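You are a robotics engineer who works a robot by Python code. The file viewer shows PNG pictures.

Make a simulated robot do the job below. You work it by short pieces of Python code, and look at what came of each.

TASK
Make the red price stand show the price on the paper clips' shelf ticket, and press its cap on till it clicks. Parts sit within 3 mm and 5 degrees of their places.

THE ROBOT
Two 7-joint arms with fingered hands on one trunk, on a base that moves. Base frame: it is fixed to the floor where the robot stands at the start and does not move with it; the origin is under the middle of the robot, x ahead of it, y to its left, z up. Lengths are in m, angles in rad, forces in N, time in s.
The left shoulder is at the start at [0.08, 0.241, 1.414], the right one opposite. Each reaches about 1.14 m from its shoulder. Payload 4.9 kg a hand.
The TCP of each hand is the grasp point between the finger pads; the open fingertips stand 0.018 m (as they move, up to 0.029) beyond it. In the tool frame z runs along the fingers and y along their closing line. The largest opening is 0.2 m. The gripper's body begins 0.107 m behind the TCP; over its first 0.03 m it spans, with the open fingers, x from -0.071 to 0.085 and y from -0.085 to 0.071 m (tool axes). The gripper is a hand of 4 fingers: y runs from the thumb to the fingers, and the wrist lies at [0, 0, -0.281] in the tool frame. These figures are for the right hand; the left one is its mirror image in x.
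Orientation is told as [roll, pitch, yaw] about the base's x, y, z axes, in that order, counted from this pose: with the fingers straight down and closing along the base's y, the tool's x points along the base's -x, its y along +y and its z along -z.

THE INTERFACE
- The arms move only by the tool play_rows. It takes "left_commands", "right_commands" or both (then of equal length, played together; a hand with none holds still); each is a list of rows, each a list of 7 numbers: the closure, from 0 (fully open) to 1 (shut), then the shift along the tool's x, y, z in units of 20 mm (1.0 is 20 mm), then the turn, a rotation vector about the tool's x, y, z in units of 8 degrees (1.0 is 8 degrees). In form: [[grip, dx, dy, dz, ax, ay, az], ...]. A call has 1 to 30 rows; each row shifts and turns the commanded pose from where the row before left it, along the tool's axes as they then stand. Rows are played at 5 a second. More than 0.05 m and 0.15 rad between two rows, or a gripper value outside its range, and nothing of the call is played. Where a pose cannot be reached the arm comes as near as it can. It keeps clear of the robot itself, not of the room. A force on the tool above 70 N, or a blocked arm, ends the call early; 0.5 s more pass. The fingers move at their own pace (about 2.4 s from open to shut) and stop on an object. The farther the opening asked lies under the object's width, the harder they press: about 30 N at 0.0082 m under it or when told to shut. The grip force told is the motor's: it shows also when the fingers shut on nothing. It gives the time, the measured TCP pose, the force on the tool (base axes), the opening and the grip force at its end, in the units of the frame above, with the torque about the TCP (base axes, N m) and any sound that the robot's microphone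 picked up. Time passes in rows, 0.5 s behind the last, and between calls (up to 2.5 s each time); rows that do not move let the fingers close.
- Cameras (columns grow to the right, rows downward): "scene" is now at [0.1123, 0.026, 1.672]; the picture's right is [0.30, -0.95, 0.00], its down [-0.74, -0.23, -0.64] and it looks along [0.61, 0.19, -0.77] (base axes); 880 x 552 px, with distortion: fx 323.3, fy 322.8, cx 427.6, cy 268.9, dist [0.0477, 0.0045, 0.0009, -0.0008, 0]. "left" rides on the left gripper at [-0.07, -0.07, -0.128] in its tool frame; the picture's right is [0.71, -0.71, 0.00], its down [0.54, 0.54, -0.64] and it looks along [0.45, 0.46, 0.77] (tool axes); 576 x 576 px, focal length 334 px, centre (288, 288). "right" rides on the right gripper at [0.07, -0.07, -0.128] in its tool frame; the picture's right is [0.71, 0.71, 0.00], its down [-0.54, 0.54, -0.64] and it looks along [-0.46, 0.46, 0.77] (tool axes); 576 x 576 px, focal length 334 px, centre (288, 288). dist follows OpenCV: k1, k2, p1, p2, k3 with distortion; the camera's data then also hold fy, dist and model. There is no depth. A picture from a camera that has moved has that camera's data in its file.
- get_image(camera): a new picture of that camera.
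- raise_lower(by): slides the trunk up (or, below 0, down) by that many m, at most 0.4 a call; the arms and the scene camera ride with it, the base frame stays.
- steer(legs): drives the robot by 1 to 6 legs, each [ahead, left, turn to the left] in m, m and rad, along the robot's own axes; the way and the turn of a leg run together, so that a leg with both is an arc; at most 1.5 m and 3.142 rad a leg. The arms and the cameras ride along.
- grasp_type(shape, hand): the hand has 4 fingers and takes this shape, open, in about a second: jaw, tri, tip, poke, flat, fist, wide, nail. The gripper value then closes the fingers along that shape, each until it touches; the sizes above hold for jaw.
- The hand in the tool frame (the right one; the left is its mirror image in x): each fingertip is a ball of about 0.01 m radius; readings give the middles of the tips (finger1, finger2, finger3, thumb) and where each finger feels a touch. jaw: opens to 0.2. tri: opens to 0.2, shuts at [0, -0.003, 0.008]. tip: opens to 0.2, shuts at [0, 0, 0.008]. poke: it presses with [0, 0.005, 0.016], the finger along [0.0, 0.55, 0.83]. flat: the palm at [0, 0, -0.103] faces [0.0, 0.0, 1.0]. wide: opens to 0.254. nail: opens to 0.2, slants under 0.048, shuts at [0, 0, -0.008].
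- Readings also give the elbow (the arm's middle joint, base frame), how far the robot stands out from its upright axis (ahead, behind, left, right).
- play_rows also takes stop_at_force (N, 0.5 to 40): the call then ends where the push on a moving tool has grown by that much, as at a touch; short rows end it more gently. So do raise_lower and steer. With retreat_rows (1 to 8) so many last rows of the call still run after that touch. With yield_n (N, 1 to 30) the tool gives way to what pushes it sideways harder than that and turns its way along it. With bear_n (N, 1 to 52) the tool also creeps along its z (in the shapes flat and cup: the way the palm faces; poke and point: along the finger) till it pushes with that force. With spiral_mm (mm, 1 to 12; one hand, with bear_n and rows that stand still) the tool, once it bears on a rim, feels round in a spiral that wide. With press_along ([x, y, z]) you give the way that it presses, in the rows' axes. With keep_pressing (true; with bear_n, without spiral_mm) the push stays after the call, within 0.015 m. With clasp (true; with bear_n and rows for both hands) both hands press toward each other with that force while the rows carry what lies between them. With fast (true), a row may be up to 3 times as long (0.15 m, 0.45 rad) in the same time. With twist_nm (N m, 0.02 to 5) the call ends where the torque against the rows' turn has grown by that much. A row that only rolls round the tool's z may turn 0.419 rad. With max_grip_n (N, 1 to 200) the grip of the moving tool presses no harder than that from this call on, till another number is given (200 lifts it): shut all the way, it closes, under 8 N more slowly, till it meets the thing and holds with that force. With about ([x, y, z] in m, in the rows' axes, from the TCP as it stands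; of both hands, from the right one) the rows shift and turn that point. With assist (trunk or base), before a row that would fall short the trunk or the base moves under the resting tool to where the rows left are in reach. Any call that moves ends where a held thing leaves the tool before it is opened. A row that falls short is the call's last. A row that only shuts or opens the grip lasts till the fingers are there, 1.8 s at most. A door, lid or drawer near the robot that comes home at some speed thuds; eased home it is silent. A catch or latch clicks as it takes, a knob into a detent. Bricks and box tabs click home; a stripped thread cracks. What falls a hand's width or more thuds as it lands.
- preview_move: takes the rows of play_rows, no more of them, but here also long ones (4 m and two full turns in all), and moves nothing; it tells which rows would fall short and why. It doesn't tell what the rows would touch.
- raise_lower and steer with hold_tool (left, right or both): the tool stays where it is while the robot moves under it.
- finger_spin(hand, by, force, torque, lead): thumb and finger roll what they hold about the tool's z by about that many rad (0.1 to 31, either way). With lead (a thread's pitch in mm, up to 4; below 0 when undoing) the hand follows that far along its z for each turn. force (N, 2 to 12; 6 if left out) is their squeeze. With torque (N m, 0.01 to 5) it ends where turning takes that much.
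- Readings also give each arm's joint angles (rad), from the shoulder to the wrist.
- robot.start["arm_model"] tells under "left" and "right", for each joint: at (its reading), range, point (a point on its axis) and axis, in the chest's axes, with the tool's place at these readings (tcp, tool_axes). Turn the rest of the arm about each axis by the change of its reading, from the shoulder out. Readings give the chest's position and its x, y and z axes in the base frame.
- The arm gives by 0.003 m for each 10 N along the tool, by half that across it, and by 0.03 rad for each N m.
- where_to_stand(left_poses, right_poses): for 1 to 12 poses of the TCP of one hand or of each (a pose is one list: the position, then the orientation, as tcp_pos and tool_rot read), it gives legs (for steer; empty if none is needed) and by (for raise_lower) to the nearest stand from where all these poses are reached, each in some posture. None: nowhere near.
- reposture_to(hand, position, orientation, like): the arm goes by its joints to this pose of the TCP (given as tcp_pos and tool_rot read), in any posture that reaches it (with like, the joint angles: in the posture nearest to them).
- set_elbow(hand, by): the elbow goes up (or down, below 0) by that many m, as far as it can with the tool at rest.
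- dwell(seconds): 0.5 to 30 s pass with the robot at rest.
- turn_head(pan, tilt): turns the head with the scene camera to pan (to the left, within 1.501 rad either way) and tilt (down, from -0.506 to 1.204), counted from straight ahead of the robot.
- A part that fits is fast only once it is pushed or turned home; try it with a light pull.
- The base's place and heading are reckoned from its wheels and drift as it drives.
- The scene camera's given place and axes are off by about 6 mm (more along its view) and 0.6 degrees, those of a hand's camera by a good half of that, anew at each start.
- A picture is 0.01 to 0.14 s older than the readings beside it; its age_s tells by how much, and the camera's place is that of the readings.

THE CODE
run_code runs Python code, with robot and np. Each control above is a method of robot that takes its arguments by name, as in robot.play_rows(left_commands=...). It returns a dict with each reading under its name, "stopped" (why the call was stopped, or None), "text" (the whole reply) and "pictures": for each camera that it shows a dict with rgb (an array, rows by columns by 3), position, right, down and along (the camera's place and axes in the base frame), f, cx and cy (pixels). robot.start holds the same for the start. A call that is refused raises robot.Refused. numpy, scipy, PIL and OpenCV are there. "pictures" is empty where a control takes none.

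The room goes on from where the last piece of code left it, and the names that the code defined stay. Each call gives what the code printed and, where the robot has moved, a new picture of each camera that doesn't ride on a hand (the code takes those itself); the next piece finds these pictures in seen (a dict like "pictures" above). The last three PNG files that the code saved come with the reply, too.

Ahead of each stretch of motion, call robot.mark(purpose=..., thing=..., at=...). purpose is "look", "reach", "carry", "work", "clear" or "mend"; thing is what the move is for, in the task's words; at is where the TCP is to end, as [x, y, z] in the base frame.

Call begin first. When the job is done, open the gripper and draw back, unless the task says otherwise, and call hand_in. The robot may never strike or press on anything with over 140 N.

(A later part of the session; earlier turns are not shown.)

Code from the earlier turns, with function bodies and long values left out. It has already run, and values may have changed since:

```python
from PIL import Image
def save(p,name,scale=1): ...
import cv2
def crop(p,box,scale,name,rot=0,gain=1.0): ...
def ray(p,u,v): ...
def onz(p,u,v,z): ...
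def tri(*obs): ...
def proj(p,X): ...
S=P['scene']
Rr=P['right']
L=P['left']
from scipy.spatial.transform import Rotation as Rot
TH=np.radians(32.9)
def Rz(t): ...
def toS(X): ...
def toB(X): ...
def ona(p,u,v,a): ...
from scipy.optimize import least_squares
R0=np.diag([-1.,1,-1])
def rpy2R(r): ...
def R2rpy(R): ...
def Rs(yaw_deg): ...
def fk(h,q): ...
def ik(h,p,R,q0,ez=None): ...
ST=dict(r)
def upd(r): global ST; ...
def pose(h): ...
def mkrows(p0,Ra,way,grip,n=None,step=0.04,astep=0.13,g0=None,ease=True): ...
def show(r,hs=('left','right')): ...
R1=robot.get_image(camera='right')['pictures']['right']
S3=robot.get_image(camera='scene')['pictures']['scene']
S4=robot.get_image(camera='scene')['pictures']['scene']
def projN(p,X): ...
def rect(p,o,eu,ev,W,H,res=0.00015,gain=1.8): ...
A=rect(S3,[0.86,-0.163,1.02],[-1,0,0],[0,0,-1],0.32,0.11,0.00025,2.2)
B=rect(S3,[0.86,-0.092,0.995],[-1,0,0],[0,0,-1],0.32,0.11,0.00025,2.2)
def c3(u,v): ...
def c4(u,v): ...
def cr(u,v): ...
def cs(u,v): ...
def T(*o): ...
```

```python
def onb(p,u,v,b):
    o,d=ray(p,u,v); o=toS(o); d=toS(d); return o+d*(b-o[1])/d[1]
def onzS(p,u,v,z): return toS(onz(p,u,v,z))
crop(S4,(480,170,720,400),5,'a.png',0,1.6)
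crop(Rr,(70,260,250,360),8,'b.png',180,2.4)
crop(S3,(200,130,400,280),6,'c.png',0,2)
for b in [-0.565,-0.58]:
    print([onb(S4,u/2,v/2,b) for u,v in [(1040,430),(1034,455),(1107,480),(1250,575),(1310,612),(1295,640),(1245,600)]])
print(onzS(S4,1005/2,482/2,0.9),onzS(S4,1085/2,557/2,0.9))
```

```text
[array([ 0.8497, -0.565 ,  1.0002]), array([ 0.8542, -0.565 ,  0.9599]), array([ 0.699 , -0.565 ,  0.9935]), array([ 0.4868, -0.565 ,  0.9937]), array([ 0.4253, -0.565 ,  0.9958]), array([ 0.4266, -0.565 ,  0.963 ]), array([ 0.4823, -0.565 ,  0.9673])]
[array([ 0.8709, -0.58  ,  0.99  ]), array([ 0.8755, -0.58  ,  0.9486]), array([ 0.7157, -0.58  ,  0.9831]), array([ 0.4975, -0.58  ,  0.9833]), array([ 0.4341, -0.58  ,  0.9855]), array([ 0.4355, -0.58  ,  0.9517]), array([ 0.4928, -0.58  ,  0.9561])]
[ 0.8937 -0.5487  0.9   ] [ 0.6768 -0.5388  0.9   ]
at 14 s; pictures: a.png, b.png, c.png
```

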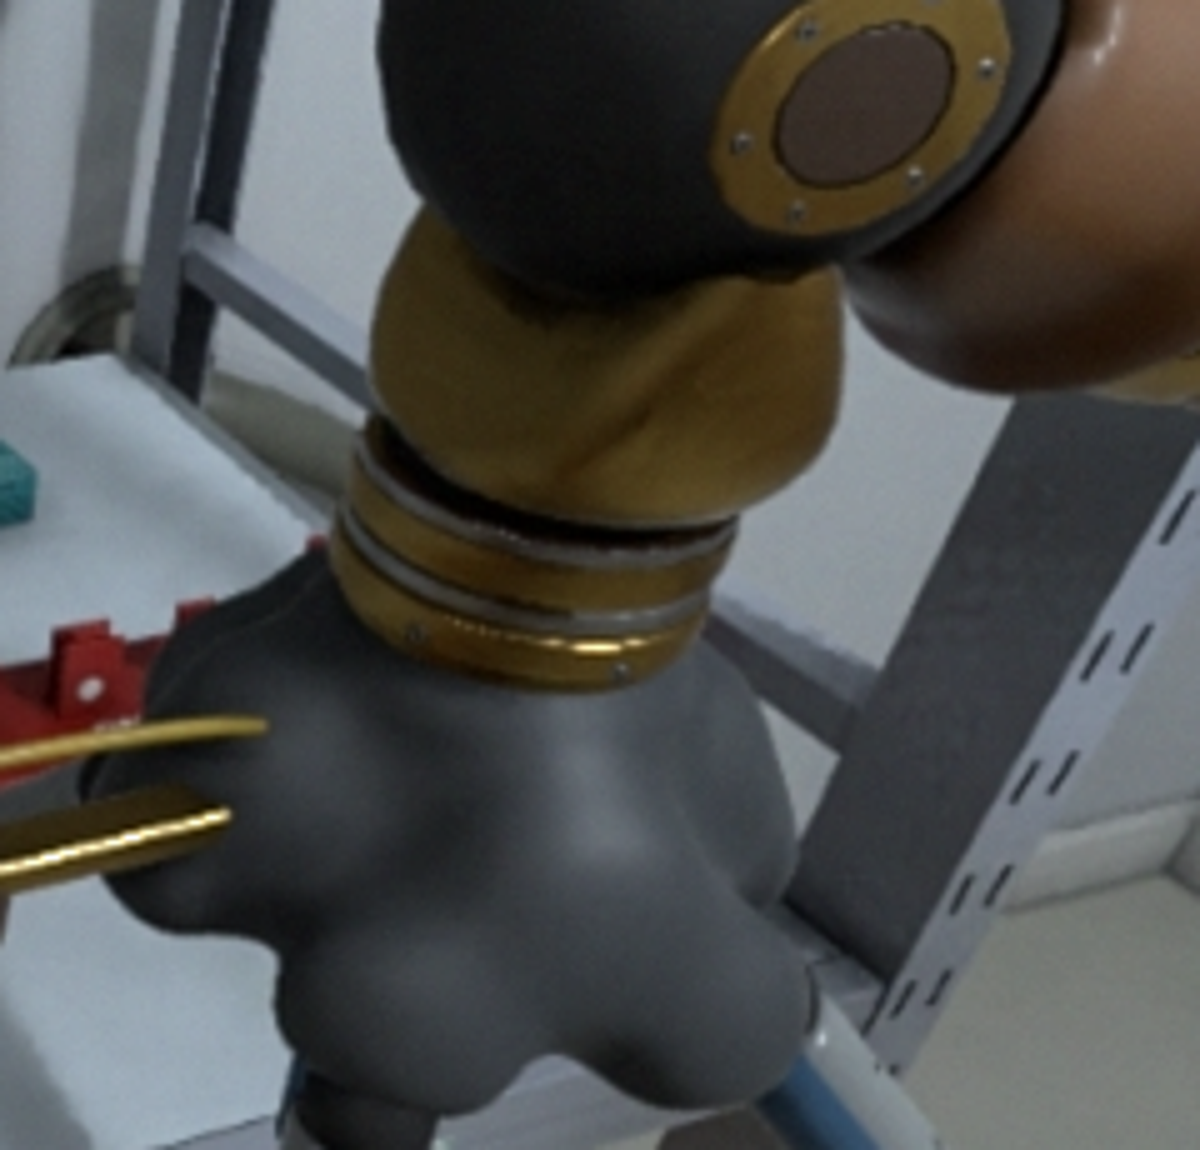

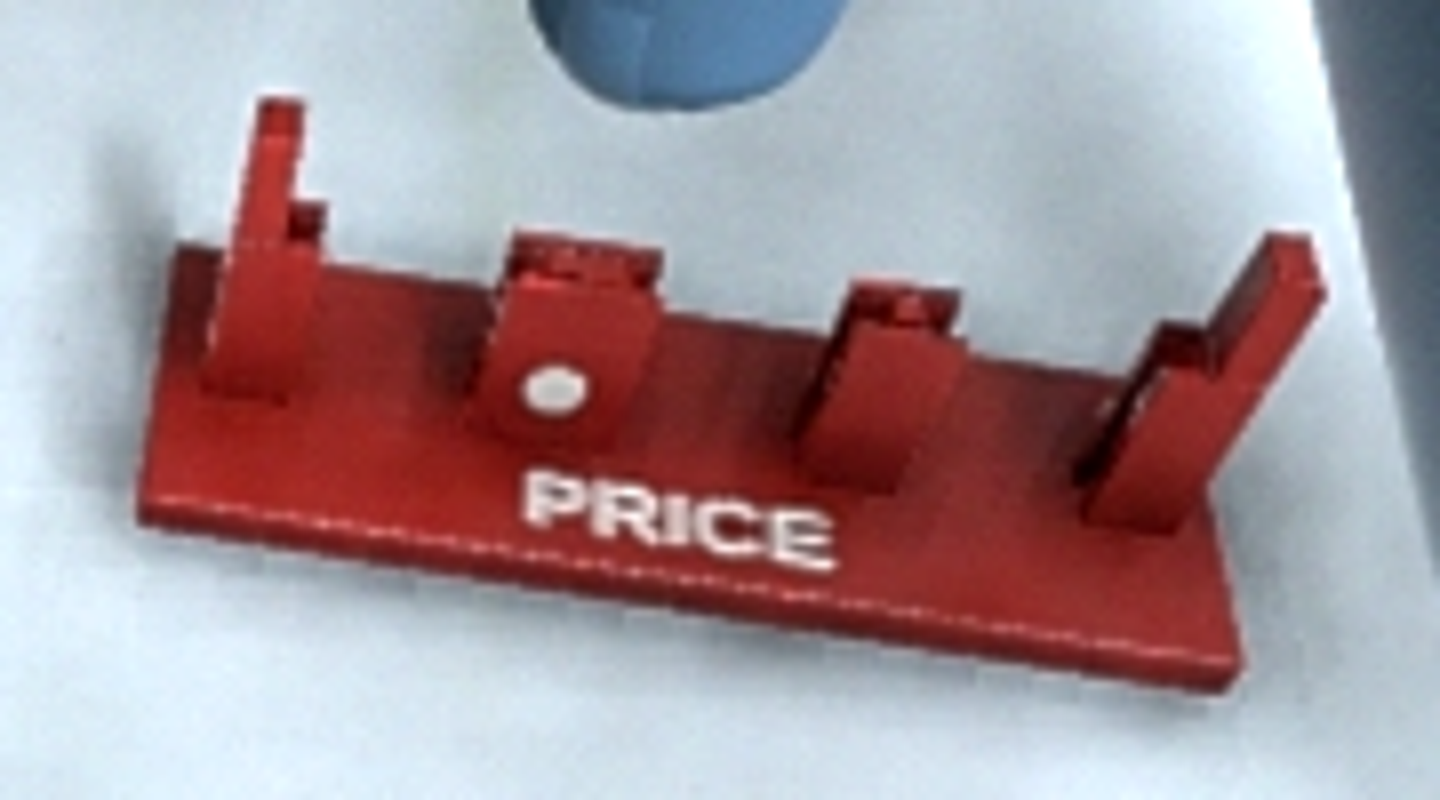

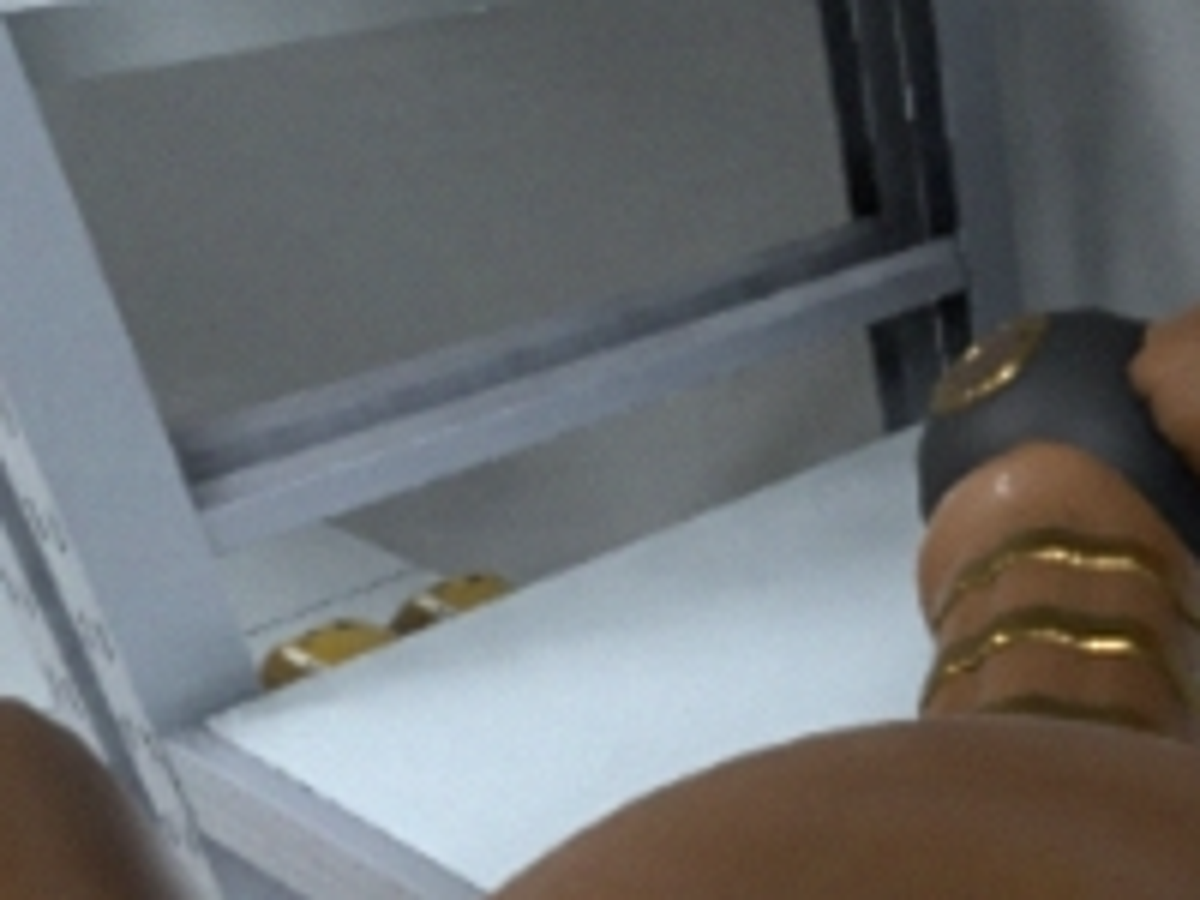

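```python
pR,RR=pose('right')
def intool(p,u,v,axis,val,pp=pR,RR=RR):
    o,d=ray(p,u,v);o=RR.T@(o-pp);d=RR.T@d
    return o+d*(val-o[axis])/d[axis]
for nm,u,v,x in [('th knuckle',197,335,0.011),('th j2',357,345,0.010),('th tip',388,345,0),('f2 tip',533,478,0),('f2 j2',591,525,0.010),('f2 knuckle',655,650,0.011),('knuckle out',150,290,0.0),('knuckle out2',113,338,0.011)]:
    print(nm,intool(R1,u/1.6,v/1.6,0,x))
# side finger in scene picture
for nm,u,v,y in [('side tip',1430,940,0),('side j2',1385,922,-0.010),('side knuckle',1337,855,-0.011),('side base',1285,765,0)]:
    print(nm,intool(S4,u/2,v/2,1,y))
def cs8(u,v): return (Rr,250-u/8,360-v/8)
for nm,u,v,zz in [('L post top bl',260,98,.973),('L top br',304,100,.973),('L top fl',256,133,.973),('L top fr',302,137,.973),('R top bl',1266,234,.973),('R top br',1310,238,.973),('R top fl',1280,285,.973),('R top fr',1327,291,.973)]:
    print(nm,onzS(*cs8(u,v),zz))
for aa in [0.585]:
  for nm,u,v in [('L foot l',205,392),('L foot r',290,402),('L lip top r',324,245),('P1 foot l',478,435),('P1 foot r',612,452),('P1 top l',508,288),('P1 top r',660,302),('P2 foot l',800,478),('P2 foot r',892,492),('P2 top l',858,328),('P2 top r',966,341),('R foot l',1088,522),('R foot r',1172,533),('R lip top l',1170,368),('R top fl',1280,285),('R top fr',1327,291),('L top fl',256,133),('L top fr',302,137)]:
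    print(nm,ona(*cs8(u,v),aa))
```

```text
th knuckle [ 0.011  -0.0718 -0.0492]
th j2 [ 0.01   -0.0448 -0.0151]
th tip [ 0.     -0.0313  0.0165]
f2 tip [0.     0.0346 0.0088]
f2 j2 [ 0.01    0.0483 -0.0108]
f2 knuckle [ 0.011   0.0655 -0.0477]
knuckle out [ 0.     -0.0829 -0.0311]
knuckle out2 [ 0.011  -0.0795 -0.0609]
side tip [-0.1559  0.     -0.0159]
side j2 [-0.1338 -0.01   -0.0276]
side knuckle [-0.1056 -0.011  -0.06  ]
side base [-0.0763  0.     -0.0936]
L post top bl [ 0.5943 -0.2967  0.973 ]
L top br [ 0.5954 -0.3042  0.973 ]
L top fl [ 0.5849 -0.2968  0.973 ]
L top fr [ 0.5856 -0.3046  0.973 ]
R top bl [ 0.5947 -0.462   0.973 ]
R top br [ 0.5952 -0.469   0.973 ]
R top fl [ 0.5824 -0.4624  0.973 ]
R top fr [ 0.5825 -0.4696  0.973 ]
L foot l [ 0.585  -0.2973  0.9091]
L foot r [ 0.585  -0.3132  0.9099]
L lip top r [ 0.585  -0.3124  0.9499]
P1 foot l [ 0.585  -0.3483  0.9087]
P1 foot r [ 0.585  -0.3726  0.9096]
P1 top l [ 0.585  -0.3453  0.9461]
P1 top r [ 0.585  -0.371   0.9479]
P2 foot l [ 0.585  -0.4062  0.9102]
P2 foot r [ 0.585  -0.4225  0.9102]
P2 top l [ 0.585  -0.4042  0.9485]
P2 top r [ 0.585  -0.422   0.9491]
R foot l [ 0.585  -0.4568  0.9102]
R foot r [ 0.585  -0.4711  0.9106]
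R lip top l [ 0.585  -0.4551  0.9496]
R top fl [ 0.585  -0.4637  0.9708]
R top fr [ 0.585  -0.4709  0.9709]
L top fl [ 0.585  -0.2968  0.9729]
L top fr [ 0.585  -0.3045  0.9735]
at 14 s; pictures: none, as the robot has not moved
```

```python
pL,RL=pose('left')
for h,(pp,RRr),pts in [('right',(pR,RR),[(1113,345),(1258,221),(1385,315),(1180,440)]),('left',(pL,RL),[(241,275),(325,209),(439,305)])]:
    W=pp+RRr@[0,0,-0.281]
    print(h,'wrist px',proj(S4,W)*2,[round(float(np.linalg.norm(np.cross(W-ray(S4,u/2,v/2)[0],ray(S4,u/2,v/2)[1]))),4) for u,v in pts])
print('lip',ona(S4,400,127/2,0.376),ona(S4,650,128/2,0.376),ona(S4,400,134/2,0.9))
def chestT():
    return np.array(ST['chest position']),np.array(ST['chest axes']).T
def ikS(h,pS,R,ez=None,q0=None):
    c,C=chestT()
    q0=np.array(ST[h+'_joint angles']) if q0 is None else q0
    q,e,pts=ik(h,C.T@(toB(pS)-c),C.T@R,q0,None if ez is None else ez-c[2])
    return q.round(2),round(e,4),toS(C@pts[3]+c).round(3)
print(ST['chest axes'])
for nm,p,y in [('now',toS(pL),-32.7),('pre2',[0.53,-0.163,1.014],0),('8',[0.775,-0.163,1.015],0),('0',[0.72,-0.09,0.976],0),('cap',[0.7,-0.027,0.93],0),('s1',[0.59,-0.33,1.015],90),('s3',[0.59,-0.44,1.015],90)]:
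    for ez in [None,1.18]: print(nm,ez,ikS('left',p,Rs(y),ez))
def Rt(yaw,tilt_a=0,tilt_b=0):
    """tilt_a: wrist leans toward +a (deg); tilt_b: wrist leans toward +b"""
    return Rz(TH)@Rot.from_rotvec(np.radians([-tilt_b,tilt_a,0])).as_matrix()@Rz(np.radians(yaw))@R0
for p,R in [([0.21,-0.42,0.97],Rt(-42,-20)),([0.22,-0.42,0.93],Rt(-42,-20))]:
    print('right',ikS('right',p,R))
    cam=toB(p)+R@[0.07,-0.07,-0.128]
    pc={'position':cam,'right':R@[.707,.707,0],'down':R@[-.542,.542,-.642],'along':R@[-.454,.454,.767],'f':334.5,'cx':288,'cy':288}
    print(toS(cam),[proj(pc,toB(x)).round() for x in [[0.59,-0.3,0.97],[0.59,-0.47,0.97],[0.59,-0.38,0.91]]],[toS(toB(p)+R@[s*0.146,0,-0.014]) for s in (1,-1)])
```

```text
right wrist px [1221.0684  355.6079] [0.0381, 0.0447, 0.0459, 0.0332]
left wrist px [358.1284 300.6558] [0.0451, 0.0452, 0.0374]
lip [ 0.376  -0.113   1.3533] [ 0.376  -0.3307  1.3503] [ 0.9    -0.2473  1.349 ]
[[1.0, 0.0, -0.0035], [0.0, 1.0, -0.0015], [0.0035, 0.0015, 1.0]]
now None (array([ 1.41,  1.57, -1.02,  2.28, -1.19,  1.98, -0.62]), np.float64(0.0), array([0.525, 0.466, 1.09 ]))
now 1.18 (array([ 1.52,  1.78, -1.14,  2.28, -1.12,  1.74, -0.72]), np.float64(0.0), array([0.482, 0.488, 1.178]))
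pre2 None (array([ 0.83,  1.83, -1.19,  2.05, -1.16,  1.77,  0.32]), np.float64(0.0), array([0.622, 0.229, 1.196]))
pre2 1.18 (array([ 0.81,  1.79, -1.16,  2.05, -1.18,  1.82,  0.34]), np.float64(0.0), array([0.628, 0.223, 1.178]))
8 None (array([ 0.75,  1.73, -1.24,  1.45, -1.45,  1.92, -0.26]), np.float64(0.0), array([0.637, 0.2  , 1.15 ]))
8 1.18 (array([ 0.78,  1.8 , -1.32,  1.45, -1.37,  1.84, -0.27]), np.float64(0.0), array([0.63 , 0.207, 1.177]))
0 None (array([ 0.96,  1.65, -1.21,  1.77, -1.41,  1.9 , -0.14]), np.float64(0.0), array([0.625, 0.289, 1.117]))
0 1.18 (array([ 1.  ,  1.8 , -1.35,  1.77, -1.3 ,  1.74, -0.18]), np.float64(0.0), array([0.609, 0.302, 1.177]))
cap None (array([ 1.11,  1.56, -1.23,  1.94, -1.45,  1.89, -0.15]), np.float64(0.0), array([0.603, 0.353, 1.076]))
cap 1.18 (array([ 1.17,  1.81, -1.42,  1.94, -1.29,  1.62, -0.2 ]), np.float64(0.0), array([0.579, 0.369, 1.177]))
s1 None (array([ 0.47,  1.89, -1.4 ,  1.57, -1.24,  1.74,  1.72]), np.float64(0.0), array([0.613, 0.076, 1.215]))
s1 1.18 (array([ 0.45,  1.8 , -1.3 ,  1.57, -1.34,  1.84,  1.75]), np.float64(0.0), array([0.623, 0.067, 1.178]))
s3 None (array([ 0.19,  1.81, -1.36,  1.22, -1.41,  1.84,  1.66]), np.float64(0.0), array([ 0.583, -0.042,  1.179]))
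s3 1.18 (array([ 0.19,  1.8 , -1.36,  1.22, -1.42,  1.85,  1.66]), np.float64(0.0), array([ 0.583, -0.042,  1.178]))
right (array([ 1.08,  1.33, -0.79,  2.54,  1.89, -1.98, -0.  ]), np.float64(0.0207), array([-0.073, -0.688,  0.99 ]))
[ 0.0733 -0.4252  1.0565] [array([356., 415.]), array([241., 412.]), array([302., 373.])] [array([ 0.1033, -0.3223,  0.946 ]), array([ 0.3072, -0.5177,  1.0203])]
right (array([ 1.09,  1.26, -0.89,  2.54,  1.77, -1.98, -0.05]), np.float64(0.0277), array([-0.071, -0.68 ,  0.953]))
[ 0.0833 -0.4252  1.0165] [array([360., 445.]), array([238., 442.]), array([303., 399.])] [array([ 0.1133, -0.3223,  0.906 ]), array([ 0.3172, -0.5177,  0.9803])]
at 14 s; pictures: none, as the robot has not moved
```

```python
tgtL=toB([0.53,-0.163,1.014]);tgtR=toB([0.20,-0.42,0.97])
robot.mark(purpose='reach',thing='digit card 2',at=tgtL.tolist())
r=upd(robot.grasp_type(shape='tip',hand='left'))
p,R=pose('left')
rowsL=mkrows(p,R,[(toB([0.562,0.04,1.008]),Rs(-24)),(tgtL,Rs(0))],0.85,n=12)
p,R=pose('right')
rowsR=mkrows(p,R,[(tgtR,Rs(-135))],0.8,n=7)+[[0.8,0,0,0,0,0,0]]*5
pv=robot.preview_move(left_commands=rowsL,right_commands=rowsR);print(pv['text'])
if 'every row is in reach' in pv['text'] and 'short' not in pv['text']:
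    r=upd(robot.play_rows(left_commands=rowsL,right_commands=rowsR,));show(r)
    L1=robot.get_image(camera='left')['pictures']['left'];S5=robot.get_image(camera='scene')['pictures']['scene'];stL1=dict(ST)
    crop(L1,(0,0,576,576),2,'a.png',0,1.6);crop(S5,(300,180,600,380),5,'b.png',0,1.8)
```

```text
every row is in reach
left fingertips at the last pose, as now bent (base frame): [[0.653, 0.227, 1.026], [0.473, 0.242, 1.006], [0.412, 0.072, 1.025], [0.592, 0.057, 1.006]]
right fingertips at the last pose, as now bent (base frame): [[0.426, -0.102, 0.985], [0.424, -0.251, 0.963], [0.363, -0.388, 0.985], [0.365, -0.238, 0.963]]
stopped None t 18.7
left tcpS [ 0.5289 -0.1623  1.0119] rpyS [-0.11  0.17 -0.07] F [-0.6  0.2 -0.1] M [-0.01 -0.02 -0.01] w 0.0288 gf 0.1 elbowS [0.5974 0.2474 1.2483] q [0.89, 1.967, -1.26, 2.07, -1.079, 1.63, 0.262]
right tcpS [ 0.1994 -0.4178  0.9703] rpyS [  -0.11    0.11 -135.4 ] F [-0.4 -0.4 -0.1] M [-0.02  0.   -0.02] w 0.0393 gf 0.1 elbowS [-0.1156 -0.6787  1.1752] q [1.203, 1.777, -1.065, 2.47, 2.096, -1.703, 1.573]
   left joints allow a turn about the tool's z of [3.316, -0.698]
   right joints allow a turn about the tool's z of [1.571, -4.712]
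at 19 s; pictures: scene, a.png, b.png
```

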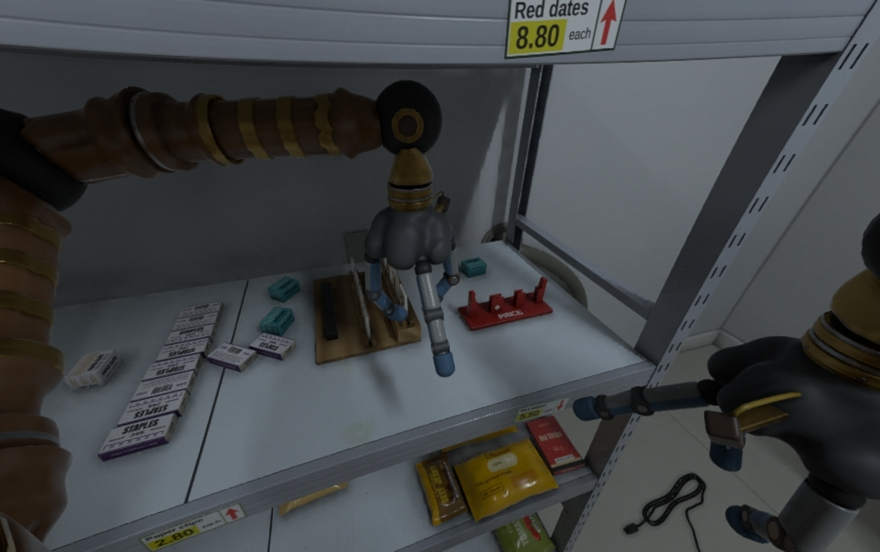

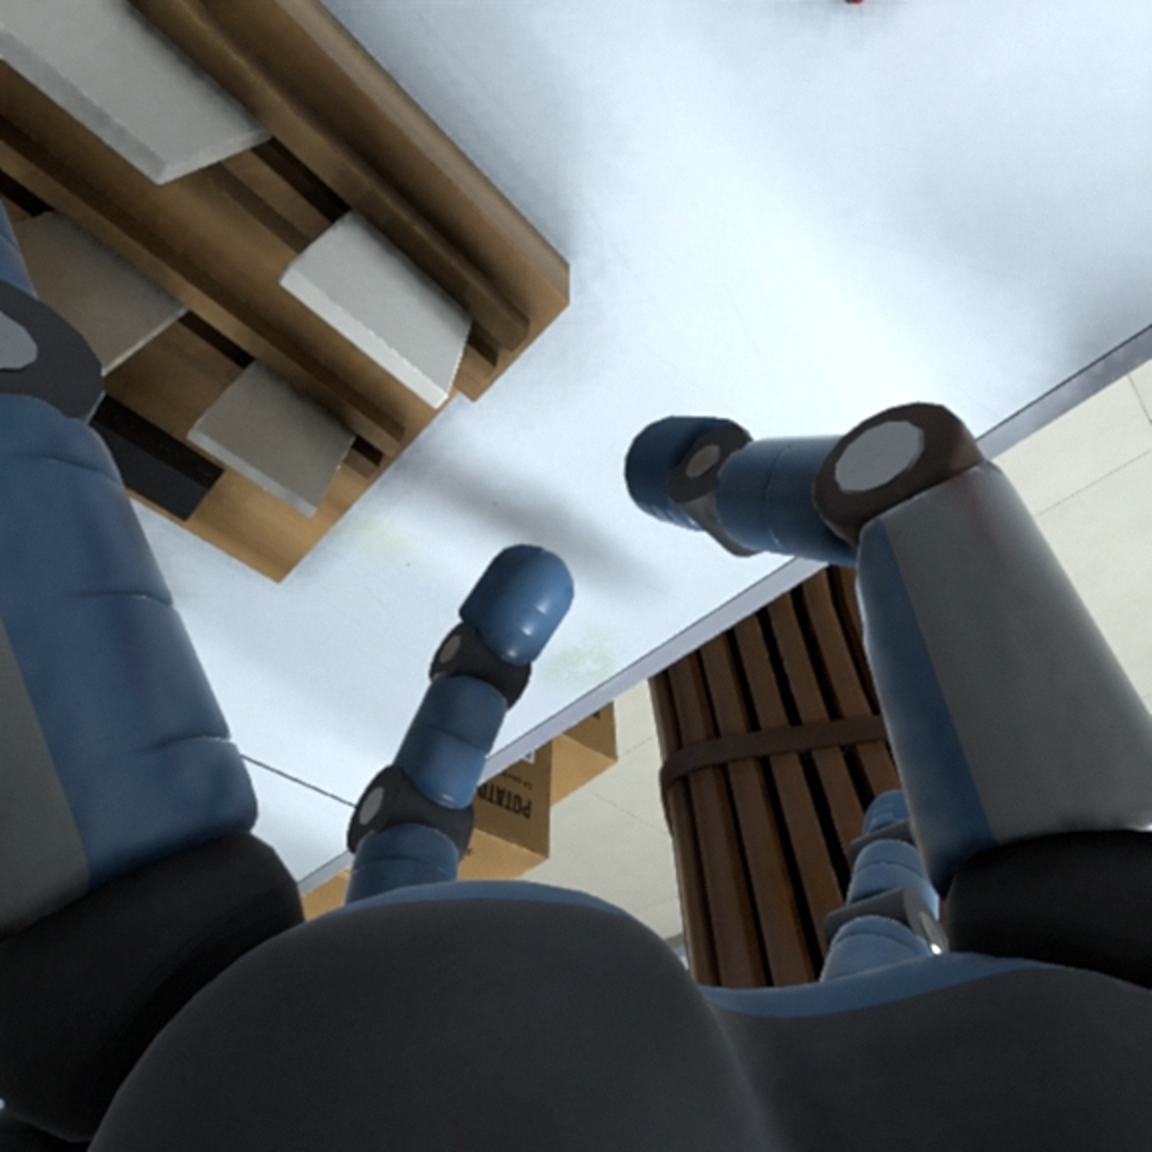

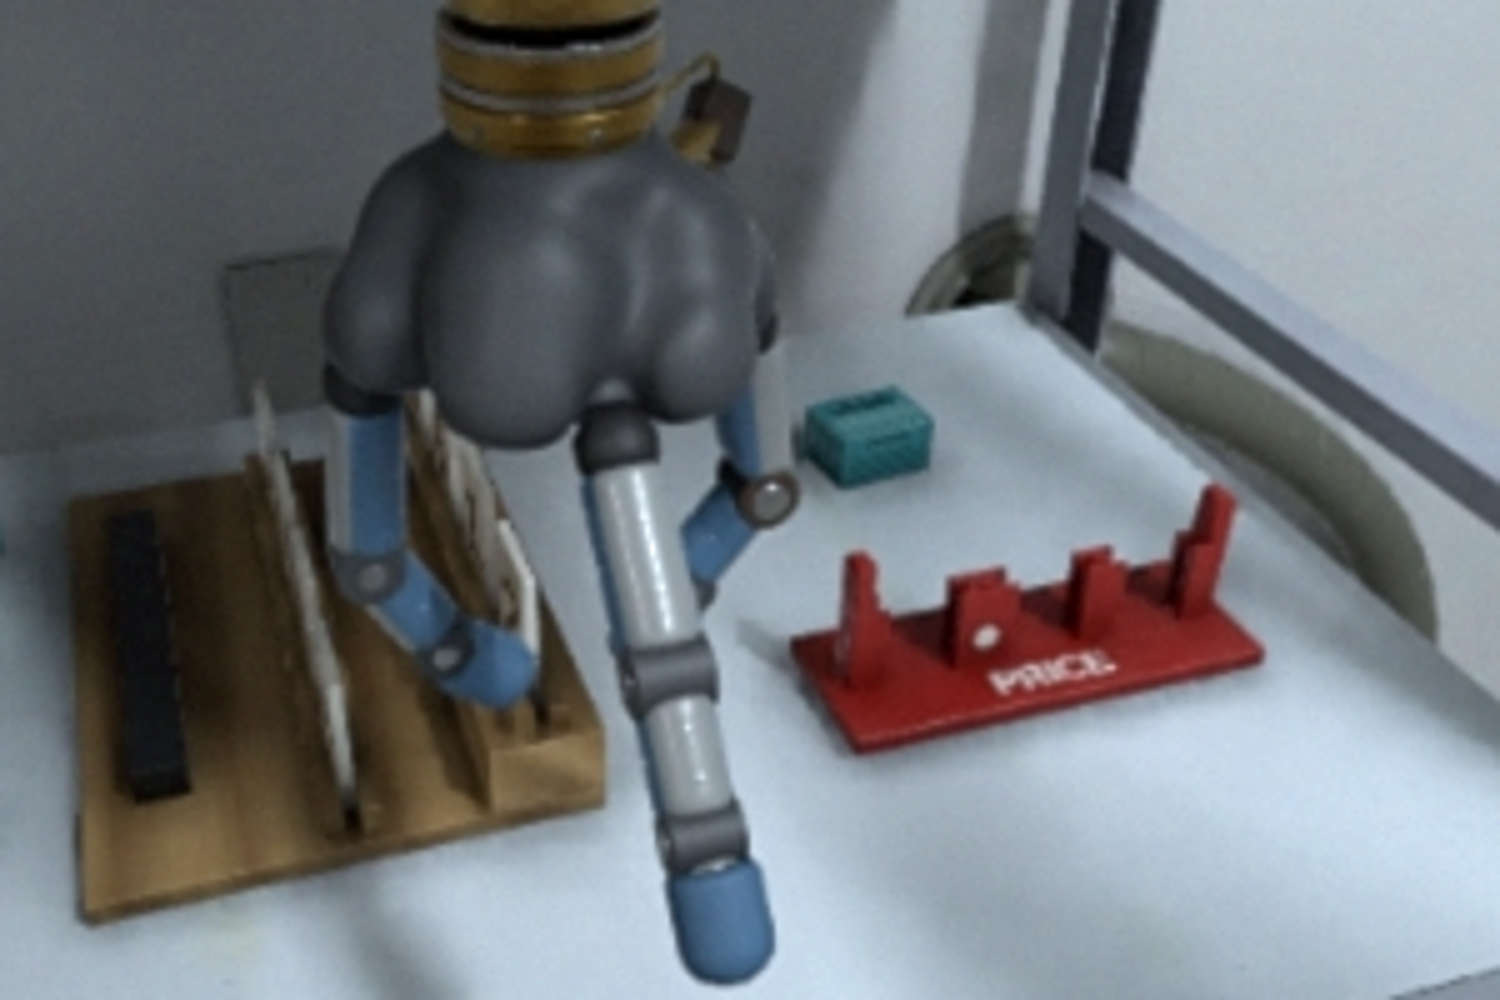

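```python
crop(L1,(40,60,300,300),5,'a.png',0,1.7)
crop(S5,(450,265,560,335),14,'b.png',0,2.2)
crop(S4,(310,230,430,370),9,'c.png',0,2.2)
p,R=pose('left')
rows=mkrows(p,R,[(toB([0.593,-0.163,1.015]),Rs(0)),(toB([0.58,-0.23,1.015]),Rs(35)),(toB([0.565,-0.33,1.015]),Rs(90)),(toB([0.59,-0.44,1.015]),Rs(90))],0.85)
print(robot.preview_move(left_commands=rows)['text'])
```

```text
every row is in reach
left fingertips at the last pose, as now bent (base frame): [[0.655, 0.072, 1.031], [0.716, -0.063, 1.01], [0.814, -0.174, 1.03], [0.756, -0.037, 1.01]]
at 19 s; pictures: scene, a.png, b.png, c.png
```

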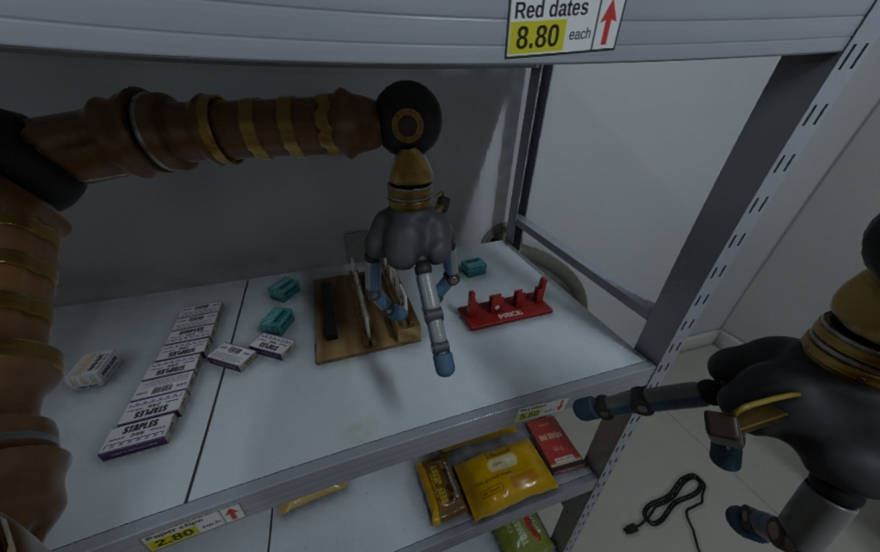

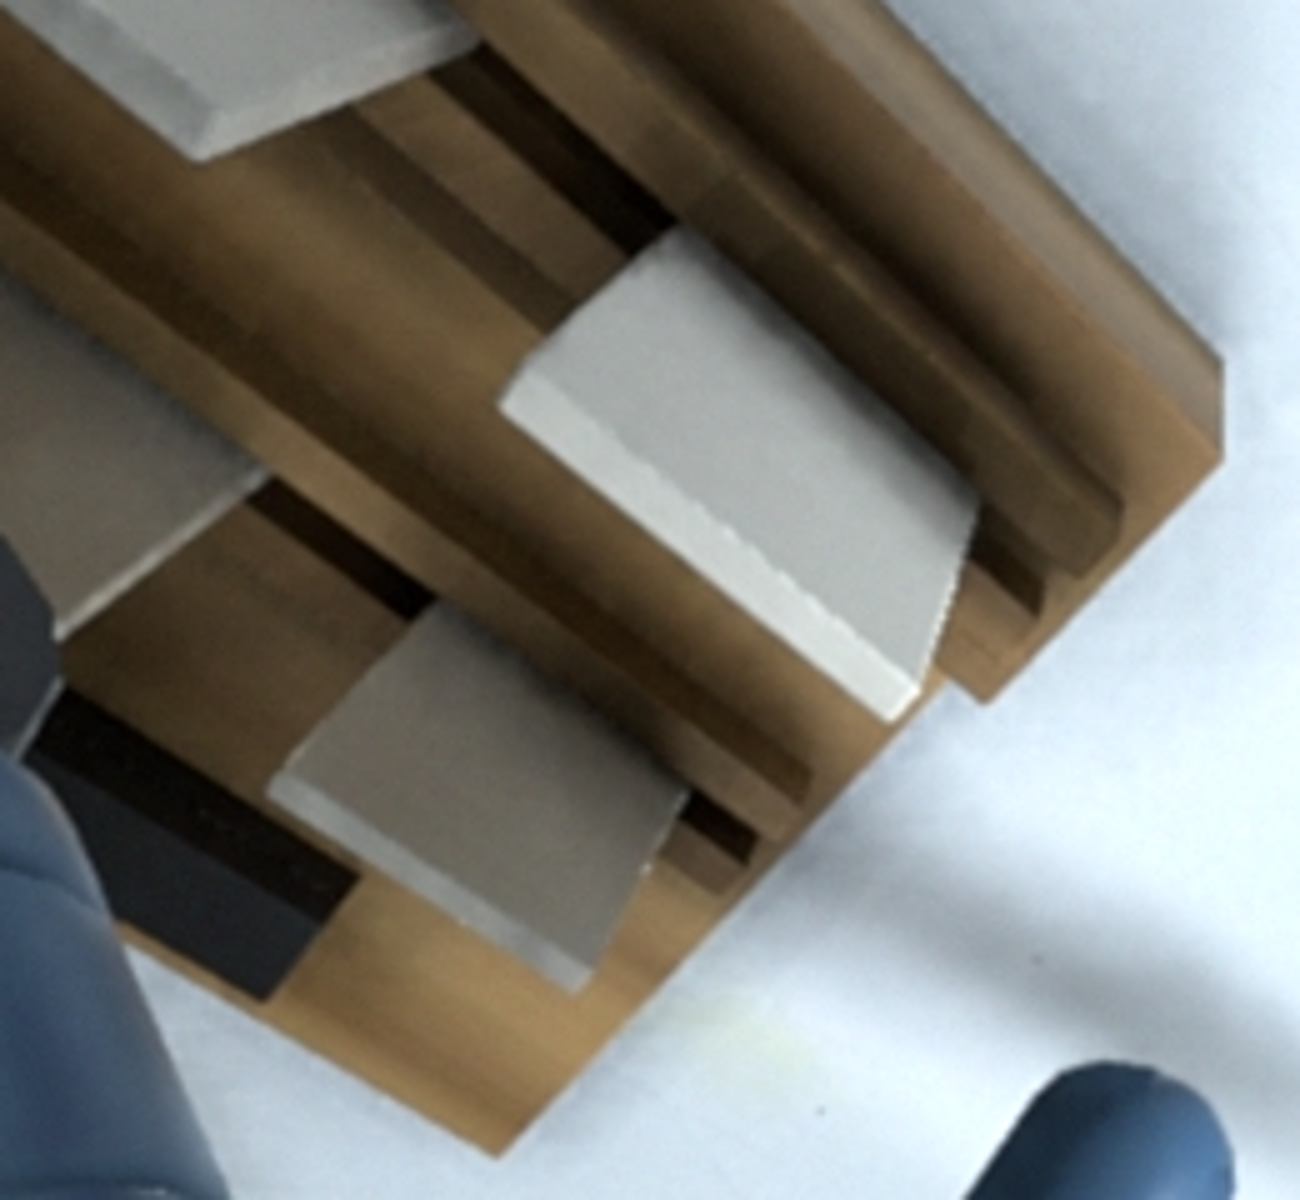

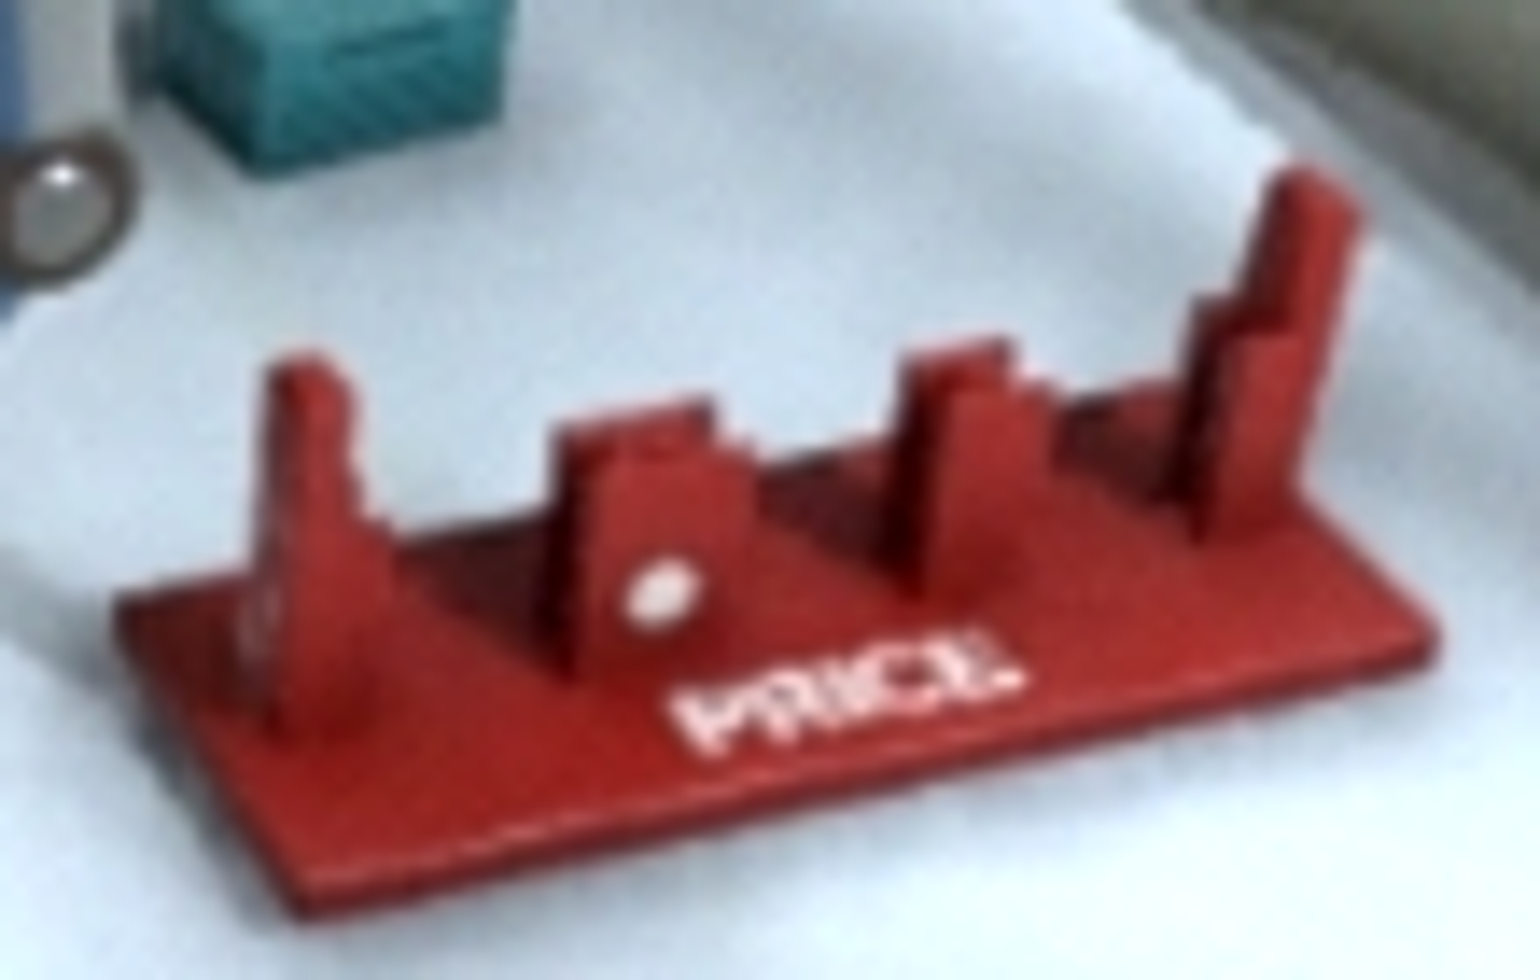

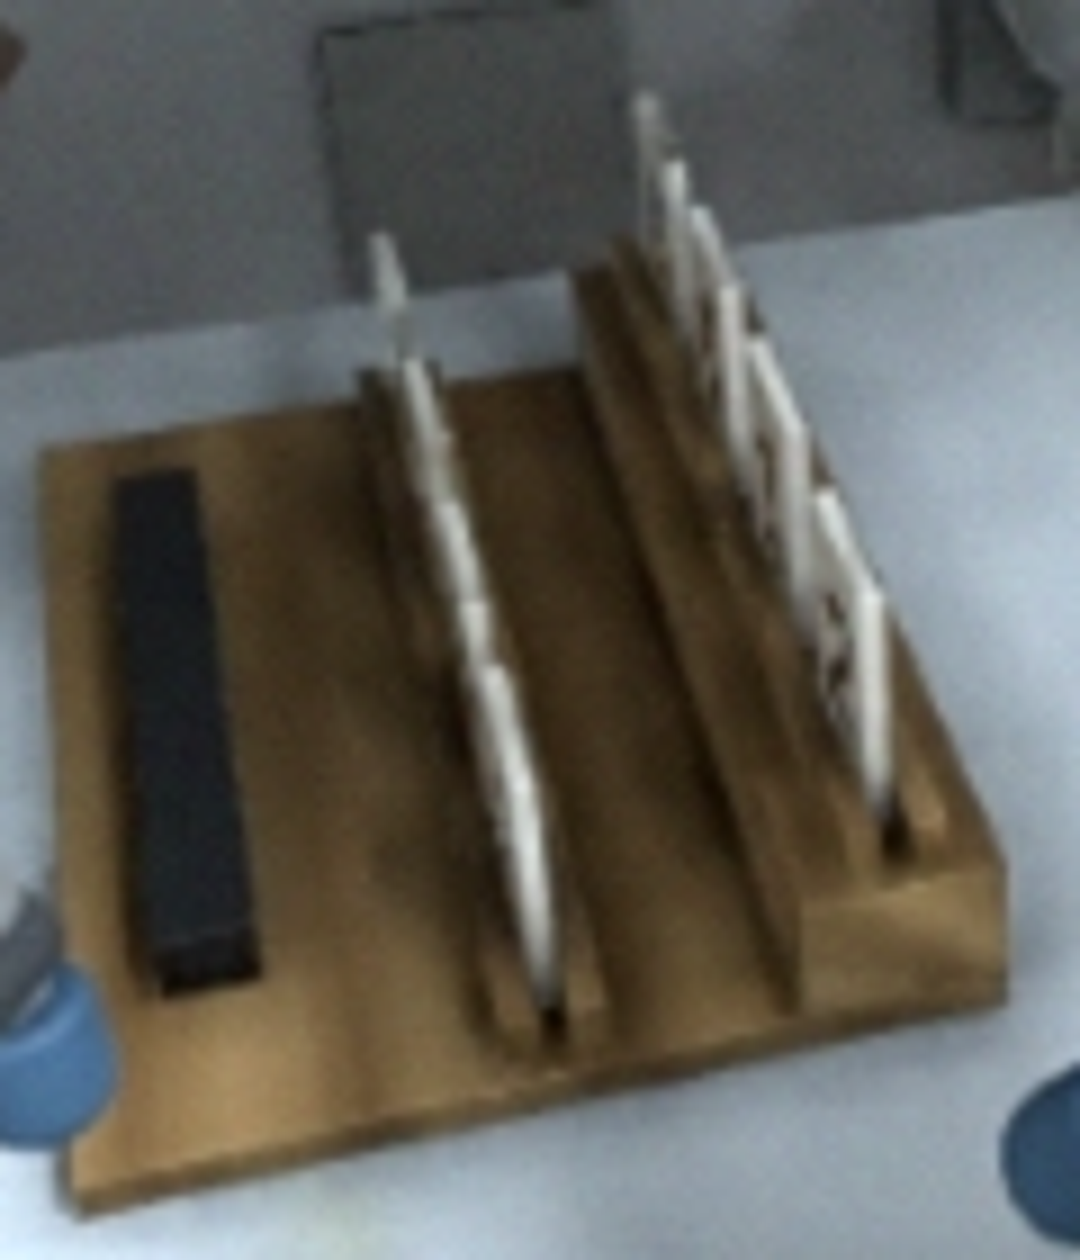

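```python
VIEWS={'S':(S,'scene'),'S3':(S3,'scene'),'S4':(S4,'scene'),'S5':(S5,'scene'),'Rr':(Rr,'right'),'L':(L,'left'),'L1':(L1,'left')}
f3=lambda u,v:('S3',600+u/5,250+v/5)
f4=lambda u,v:('S4',310+u/9,230+v/9)
f46=lambda u,v:('S4',300+u/6,215+v/6)
f5=lambda u,v:('S5',450+u/14,265+v/14)
fr=lambda u,v:('Rr',430-u/6,460-v/6)
fs=lambda u,v:('Rr',250-u/8,360-v/8)
fl=lambda u,v:('L1',40+u/5,60+v/5)
f0=lambda u,v:('S',330+u/6,230+v/6)
OBS={
'rackFRb':[f0(622,496),f3(885,1010),f4(1007,1003),fr(783,915),fl(1224,360)],
'rackFRt':[f0(622,452),f3(978,930),f4(1003,860),fr(780,800),fl(1223,460)],
'stepFL':[f3(725,820),f4(800,905),fr(603,780),fl(988,705),f0(528,470)],
'rackFL':[f3(50,603),f4(75,1197),fr(87,788),fl(497,1160),('L',553/1.5,81/1.5)],
'rackBL':[f3(195,190),f4(42,450),fr(437,267)],
'c2n':[fl(905,705),f3(992,675),f4(872,597),fr(690,541)],
'c2f':[fl(512,387),f3(965,567),f4(825,492),fr(735,437)],
'c1n':[fl(207,137),f3(953,503),f4(795,428),fr(758,382)],
'c6n':[f3(921,365),f4(730,290),fr(816,243)],'c6f':[f3(906,293),f4(700,208),fr(850,177)],
'c8n':[f3(897,250),f4(676,163),fr(872,125)],'c8f':[f3(884,190),f4(647,92),fr(897,73)],
'c9n':[fl(584,982),f3(531,592),f4(520,770),fr(404,601)],
'c9f':[fl(274,782),f3(531,505),f4(492,667),fr(463,506)],
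'c3f':[f3(537,378),fr(542,370),f4(452,503)],
'c0n':[f3(543,335),fr(567,320)],'c0f':[f3(543,272),fr(610,255),f4(415,360)],
'cxf':[f3(549,180),f4(380,233),fr(672,147)],
'capNL':[fl(265,1002),f4(158,942),fr(222,648)],
'capNR':[fl(320,925),f4(252,930),f3(236,547),fr(287,655)],
'capNRb':[fl(360,877),f4(260,976),f3(224,570),fr(291,690)],
'capFR':[f3(305,253),f4(197,467),fr(490,305)],'capFL':[f3(246,237),f4(115,477),fr(437,300)],
'seam':[('S',615/2,817/2),('S4',375/2,1005/2),('L',718/1.5,455/1.5)],
'plateTR':[f3(838,97),f46(465,90),('Rr',390/1.5,690/1.5)],'plateTL':[f3(550,30),f46(272,110),('Rr',452/1.5,694/1.5)],
'dot':[f5(662,595),fs(555,390),f46(1188,556)],
'stFLb':[f5(305,925),fs(137,523)],'stFRb':[f5(1432,668),fs(1228,693)],'stBL':[f5(113,600),fs(177,243),f0(795,335)],
'postL':[f5(308,367),fs(280,117),f0(853,300)],'postR':[f5(1318,190),fs(1296,262)],
}
def corr(p,e,extra=None):
    Rm=np.array([p['right'],p['down'],p['along']]).T
    q=dict(p);d=e[:3] if extra is None else e[:3]+extra[:3];a=e[3:] if extra is None else e[3:]+extra[3:]
    q['position']=p['position']+Rm@d
    Rn=Rm@Rot.from_rotvec(a).as_matrix()
    q['right'],q['down'],q['along']=Rn.T
    return q
CAMS=['scene','left','right']
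BALLS=[('S4',pR+RR@[0,0,-0.281],[(1113/2,345/2),(1258/2,221/2),(1385/2,315/2)]),('S4',pL+RL@[0,0,-0.281],[(241/2,275/2),(325/2,209/2),(439/2,305/2)]),
       ('S5',pose('left')[0]+pose('left')[1]@[0,0,-0.281],[(376,110),(408,80.5),(441.5,117)])]
KNOWN=[]
def BA(verbose=True):
    global CAL,PT,VX
    names=list(OBS);vn=list(VIEWS)
    X0=[tri(*[(VIEWS[v][0],u,w) for v,u,w in OBS[n]])[0] for n in names]
    def unpack(x): return x[:18].reshape(3,6),x[18:18+6*len(vn)].reshape(-1,6),x[18+6*len(vn):-1].reshape(-1,3),x[-1]
    def res(x):
        E,V,X,rb=unpack(x)
        C={v:corr(VIEWS[v][0],E[CAMS.index(VIEWS[v][1])],V[i]) for i,v in enumerate(vn)}
        out=[]
        for n,Xi in zip(names,X):
            for v,u,w in OBS[n]: out+=list((proj(C[v],Xi)-[u,w])/0.5)
        for v,W,pts in BALLS:
            for u,w in pts:
                o,d=ray(C[v],u,w);out.append((np.linalg.norm(np.cross(W-o,d))-rb)/0.001)
        for v,W,u,w,sg in KNOWN: out+=list((proj(C[v],W)-[u,w])/sg)
        sig=np.array([[.004,.004,.007,.007,.007,.007],[.0025,.0025,.004,.004,.004,.004],[.0025,.0025,.004,.004,.004,.004]])
        out+=list((E/sig).ravel())+list((V/np.array([.0005]*3+[.0015]*3)).ravel())
        return np.array(out)
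    x0=np.r_[np.zeros(18+6*len(vn)),np.ravel(X0),0.042]
    s=least_squares(res,x0,x_scale=0.003,loss='soft_l1',f_scale=2)
    E,V,X,rb=unpack(s.x);CAL=dict(zip(CAMS,E));VX=dict(zip(vn,V));PT={n:toS(x) for n,x in zip(names,X)}
    print('cost',s.cost,'ball',rb)
    for c in CAMS: print(c,(CAL[c][:3]*1000).round(1),np.degrees(CAL[c][3:]).round(2))
    if verbose:
        for n,x in zip(names,X):
            print(n,PT[n],[ (v,round(float(np.linalg.norm(proj(CV(v),x)-[u,w])),1)) for v,u,w in OBS[n]])
def CV(v): return corr(VIEWS[v][0],CAL[VIEWS[v][1]],VX.get(v))
BA()
```

```text
cost 43.21085477847649 ball 0.04015420033664333
scene [1.5 1.  7.8] [ 0.01 -0.11 -0.43]
left [-4.  -0.3 -1.2] [ 0.11 -0.07  0.25]
right [-0.3  0.3  3.5] [-0.02  0.13  0.21]
rackFRb [ 0.5616 -0.1848  0.9014] [('S', 0.2), ('S3', 0.3), ('S4', 0.4), ('Rr', 0.2), ('L1', 0.0)]
rackFRt [ 0.5613 -0.1843  0.9405] [('S', 0.3), ('S3', 0.4), ('S4', 0.3), ('Rr', 0.8), ('L1', 0.2)]
stepFL [ 0.5613 -0.1409  0.9401] [('S3', 0.2), ('S4', 0.3), ('Rr', 0.3), ('L1', 0.1), ('S', 0.5)]
rackFL [0.5617 0.0049 0.9085] [('S3', 0.4), ('S4', 0.9), ('Rr', 0.1), ('L1', 0.2), ('L', 0.1)]
rackBL [0.8302 0.0029 0.9098] [('S3', 0.1), ('S4', 0.2), ('Rr', 0.0)]
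c2n [ 0.5797 -0.1624  1.    ] [('L1', 0.3), ('S3', 0.4), ('S4', 0.1), ('Rr', 0.3)]
c2f [ 0.6188 -0.1623  1.0005] [('L1', 0.1), ('S3', 0.4), ('S4', 0.3), ('Rr', 0.4)]
c1n [ 0.6433 -0.1624  1.0007] [('L1', 0.0), ('S3', 0.2), ('S4', 0.1), ('Rr', 0.2)]
c6n [ 0.707  -0.1621  1.0014] [('S3', 0.1), ('S4', 0.8), ('Rr', 0.6)]
c6f [ 0.7469 -0.1629  1.0005] [('S3', 0.2), ('S4', 0.4), ('Rr', 0.1)]
c8n [ 0.7739 -0.1631  1.0005] [('S3', 0.4), ('S4', 0.6), ('Rr', 1.0)]
c8f [ 0.8116 -0.1631  1.0003] [('S3', 0.1), ('S4', 0.3), ('Rr', 0.1)]
c9n [ 0.5803 -0.091   0.971 ] [('L1', 0.7), ('S3', 0.2), ('S4', 1.3), ('Rr', 1.4)]
c9f [ 0.6193 -0.0905  0.9703] [('L1', 0.2), ('S3', 0.0), ('S4', 0.0), ('Rr', 0.5)]
c3f [ 0.683  -0.0905  0.9706] [('S3', 0.2), ('Rr', 0.1), ('S4', 0.5)]
c0n [ 0.7058 -0.0907  0.9725] [('S3', 0.0), ('Rr', 0.0)]
c0f [ 0.747  -0.0908  0.97  ] [('S3', 0.4), ('Rr', 0.3), ('S4', 0.3)]
cxf [ 0.8133 -0.0911  0.9697] [('S3', 0.0), ('S4', 0.0), ('Rr', 0.1)]
capNL [ 0.6071 -0.0168  0.9256] [('L1', 0.4), ('S4', 0.3), ('Rr', 1.5)]
capNR [ 0.6073 -0.0351  0.9241] [('L1', 0.6), ('S4', 0.1), ('S3', 0.8), ('Rr', 0.9)]
capNRb [ 0.6071 -0.0356  0.9112] [('L1', 0.3), ('S4', 0.4), ('S3', 0.3), ('Rr', 0.5)]
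capFR [ 0.7822 -0.0355  0.927 ] [('S3', 0.2), ('S4', 0.4), ('Rr', 0.1)]
capFL [ 0.7841 -0.0163  0.9254] [('S3', 0.5), ('S4', 0.5), ('Rr', 0.1)]
seam [0.4003 0.1556 0.8974] [('S', 0.4), ('S4', 0.3), ('L', 0.1)]
plateTR [ 0.9599 -0.1784  0.961 ] [('S3', 0.2), ('S4', 0.5), ('Rr', 0.1)]
plateTL [ 0.9507 -0.09    0.9644] [('S3', 0.2), ('S4', 0.6), ('Rr', 0.6)]
dot [ 0.582  -0.3565  0.9253] [('S5', 0.1), ('Rr', 0.0), ('S4', 0.2)]
stFLb [ 0.5527 -0.2869  0.9051] [('S5', 0.1), ('Rr', 0.1)]
stFRb [ 0.5571 -0.4777  0.9003] [('S5', 0.1), ('Rr', 0.1)]
stBL [ 0.6215 -0.2866  0.9114] [('S5', 0.3), ('Rr', 0.1), ('S', 0.5)]
postL [ 0.5911 -0.2995  0.9719] [('S5', 0.4), ('Rr', 0.4), ('S', 0.3)]
postR [ 0.5878 -0.4631  0.9719] [('S5', 0.0), ('Rr', 0.0)]
at 19 s; pictures: none, as the robot has not moved
```

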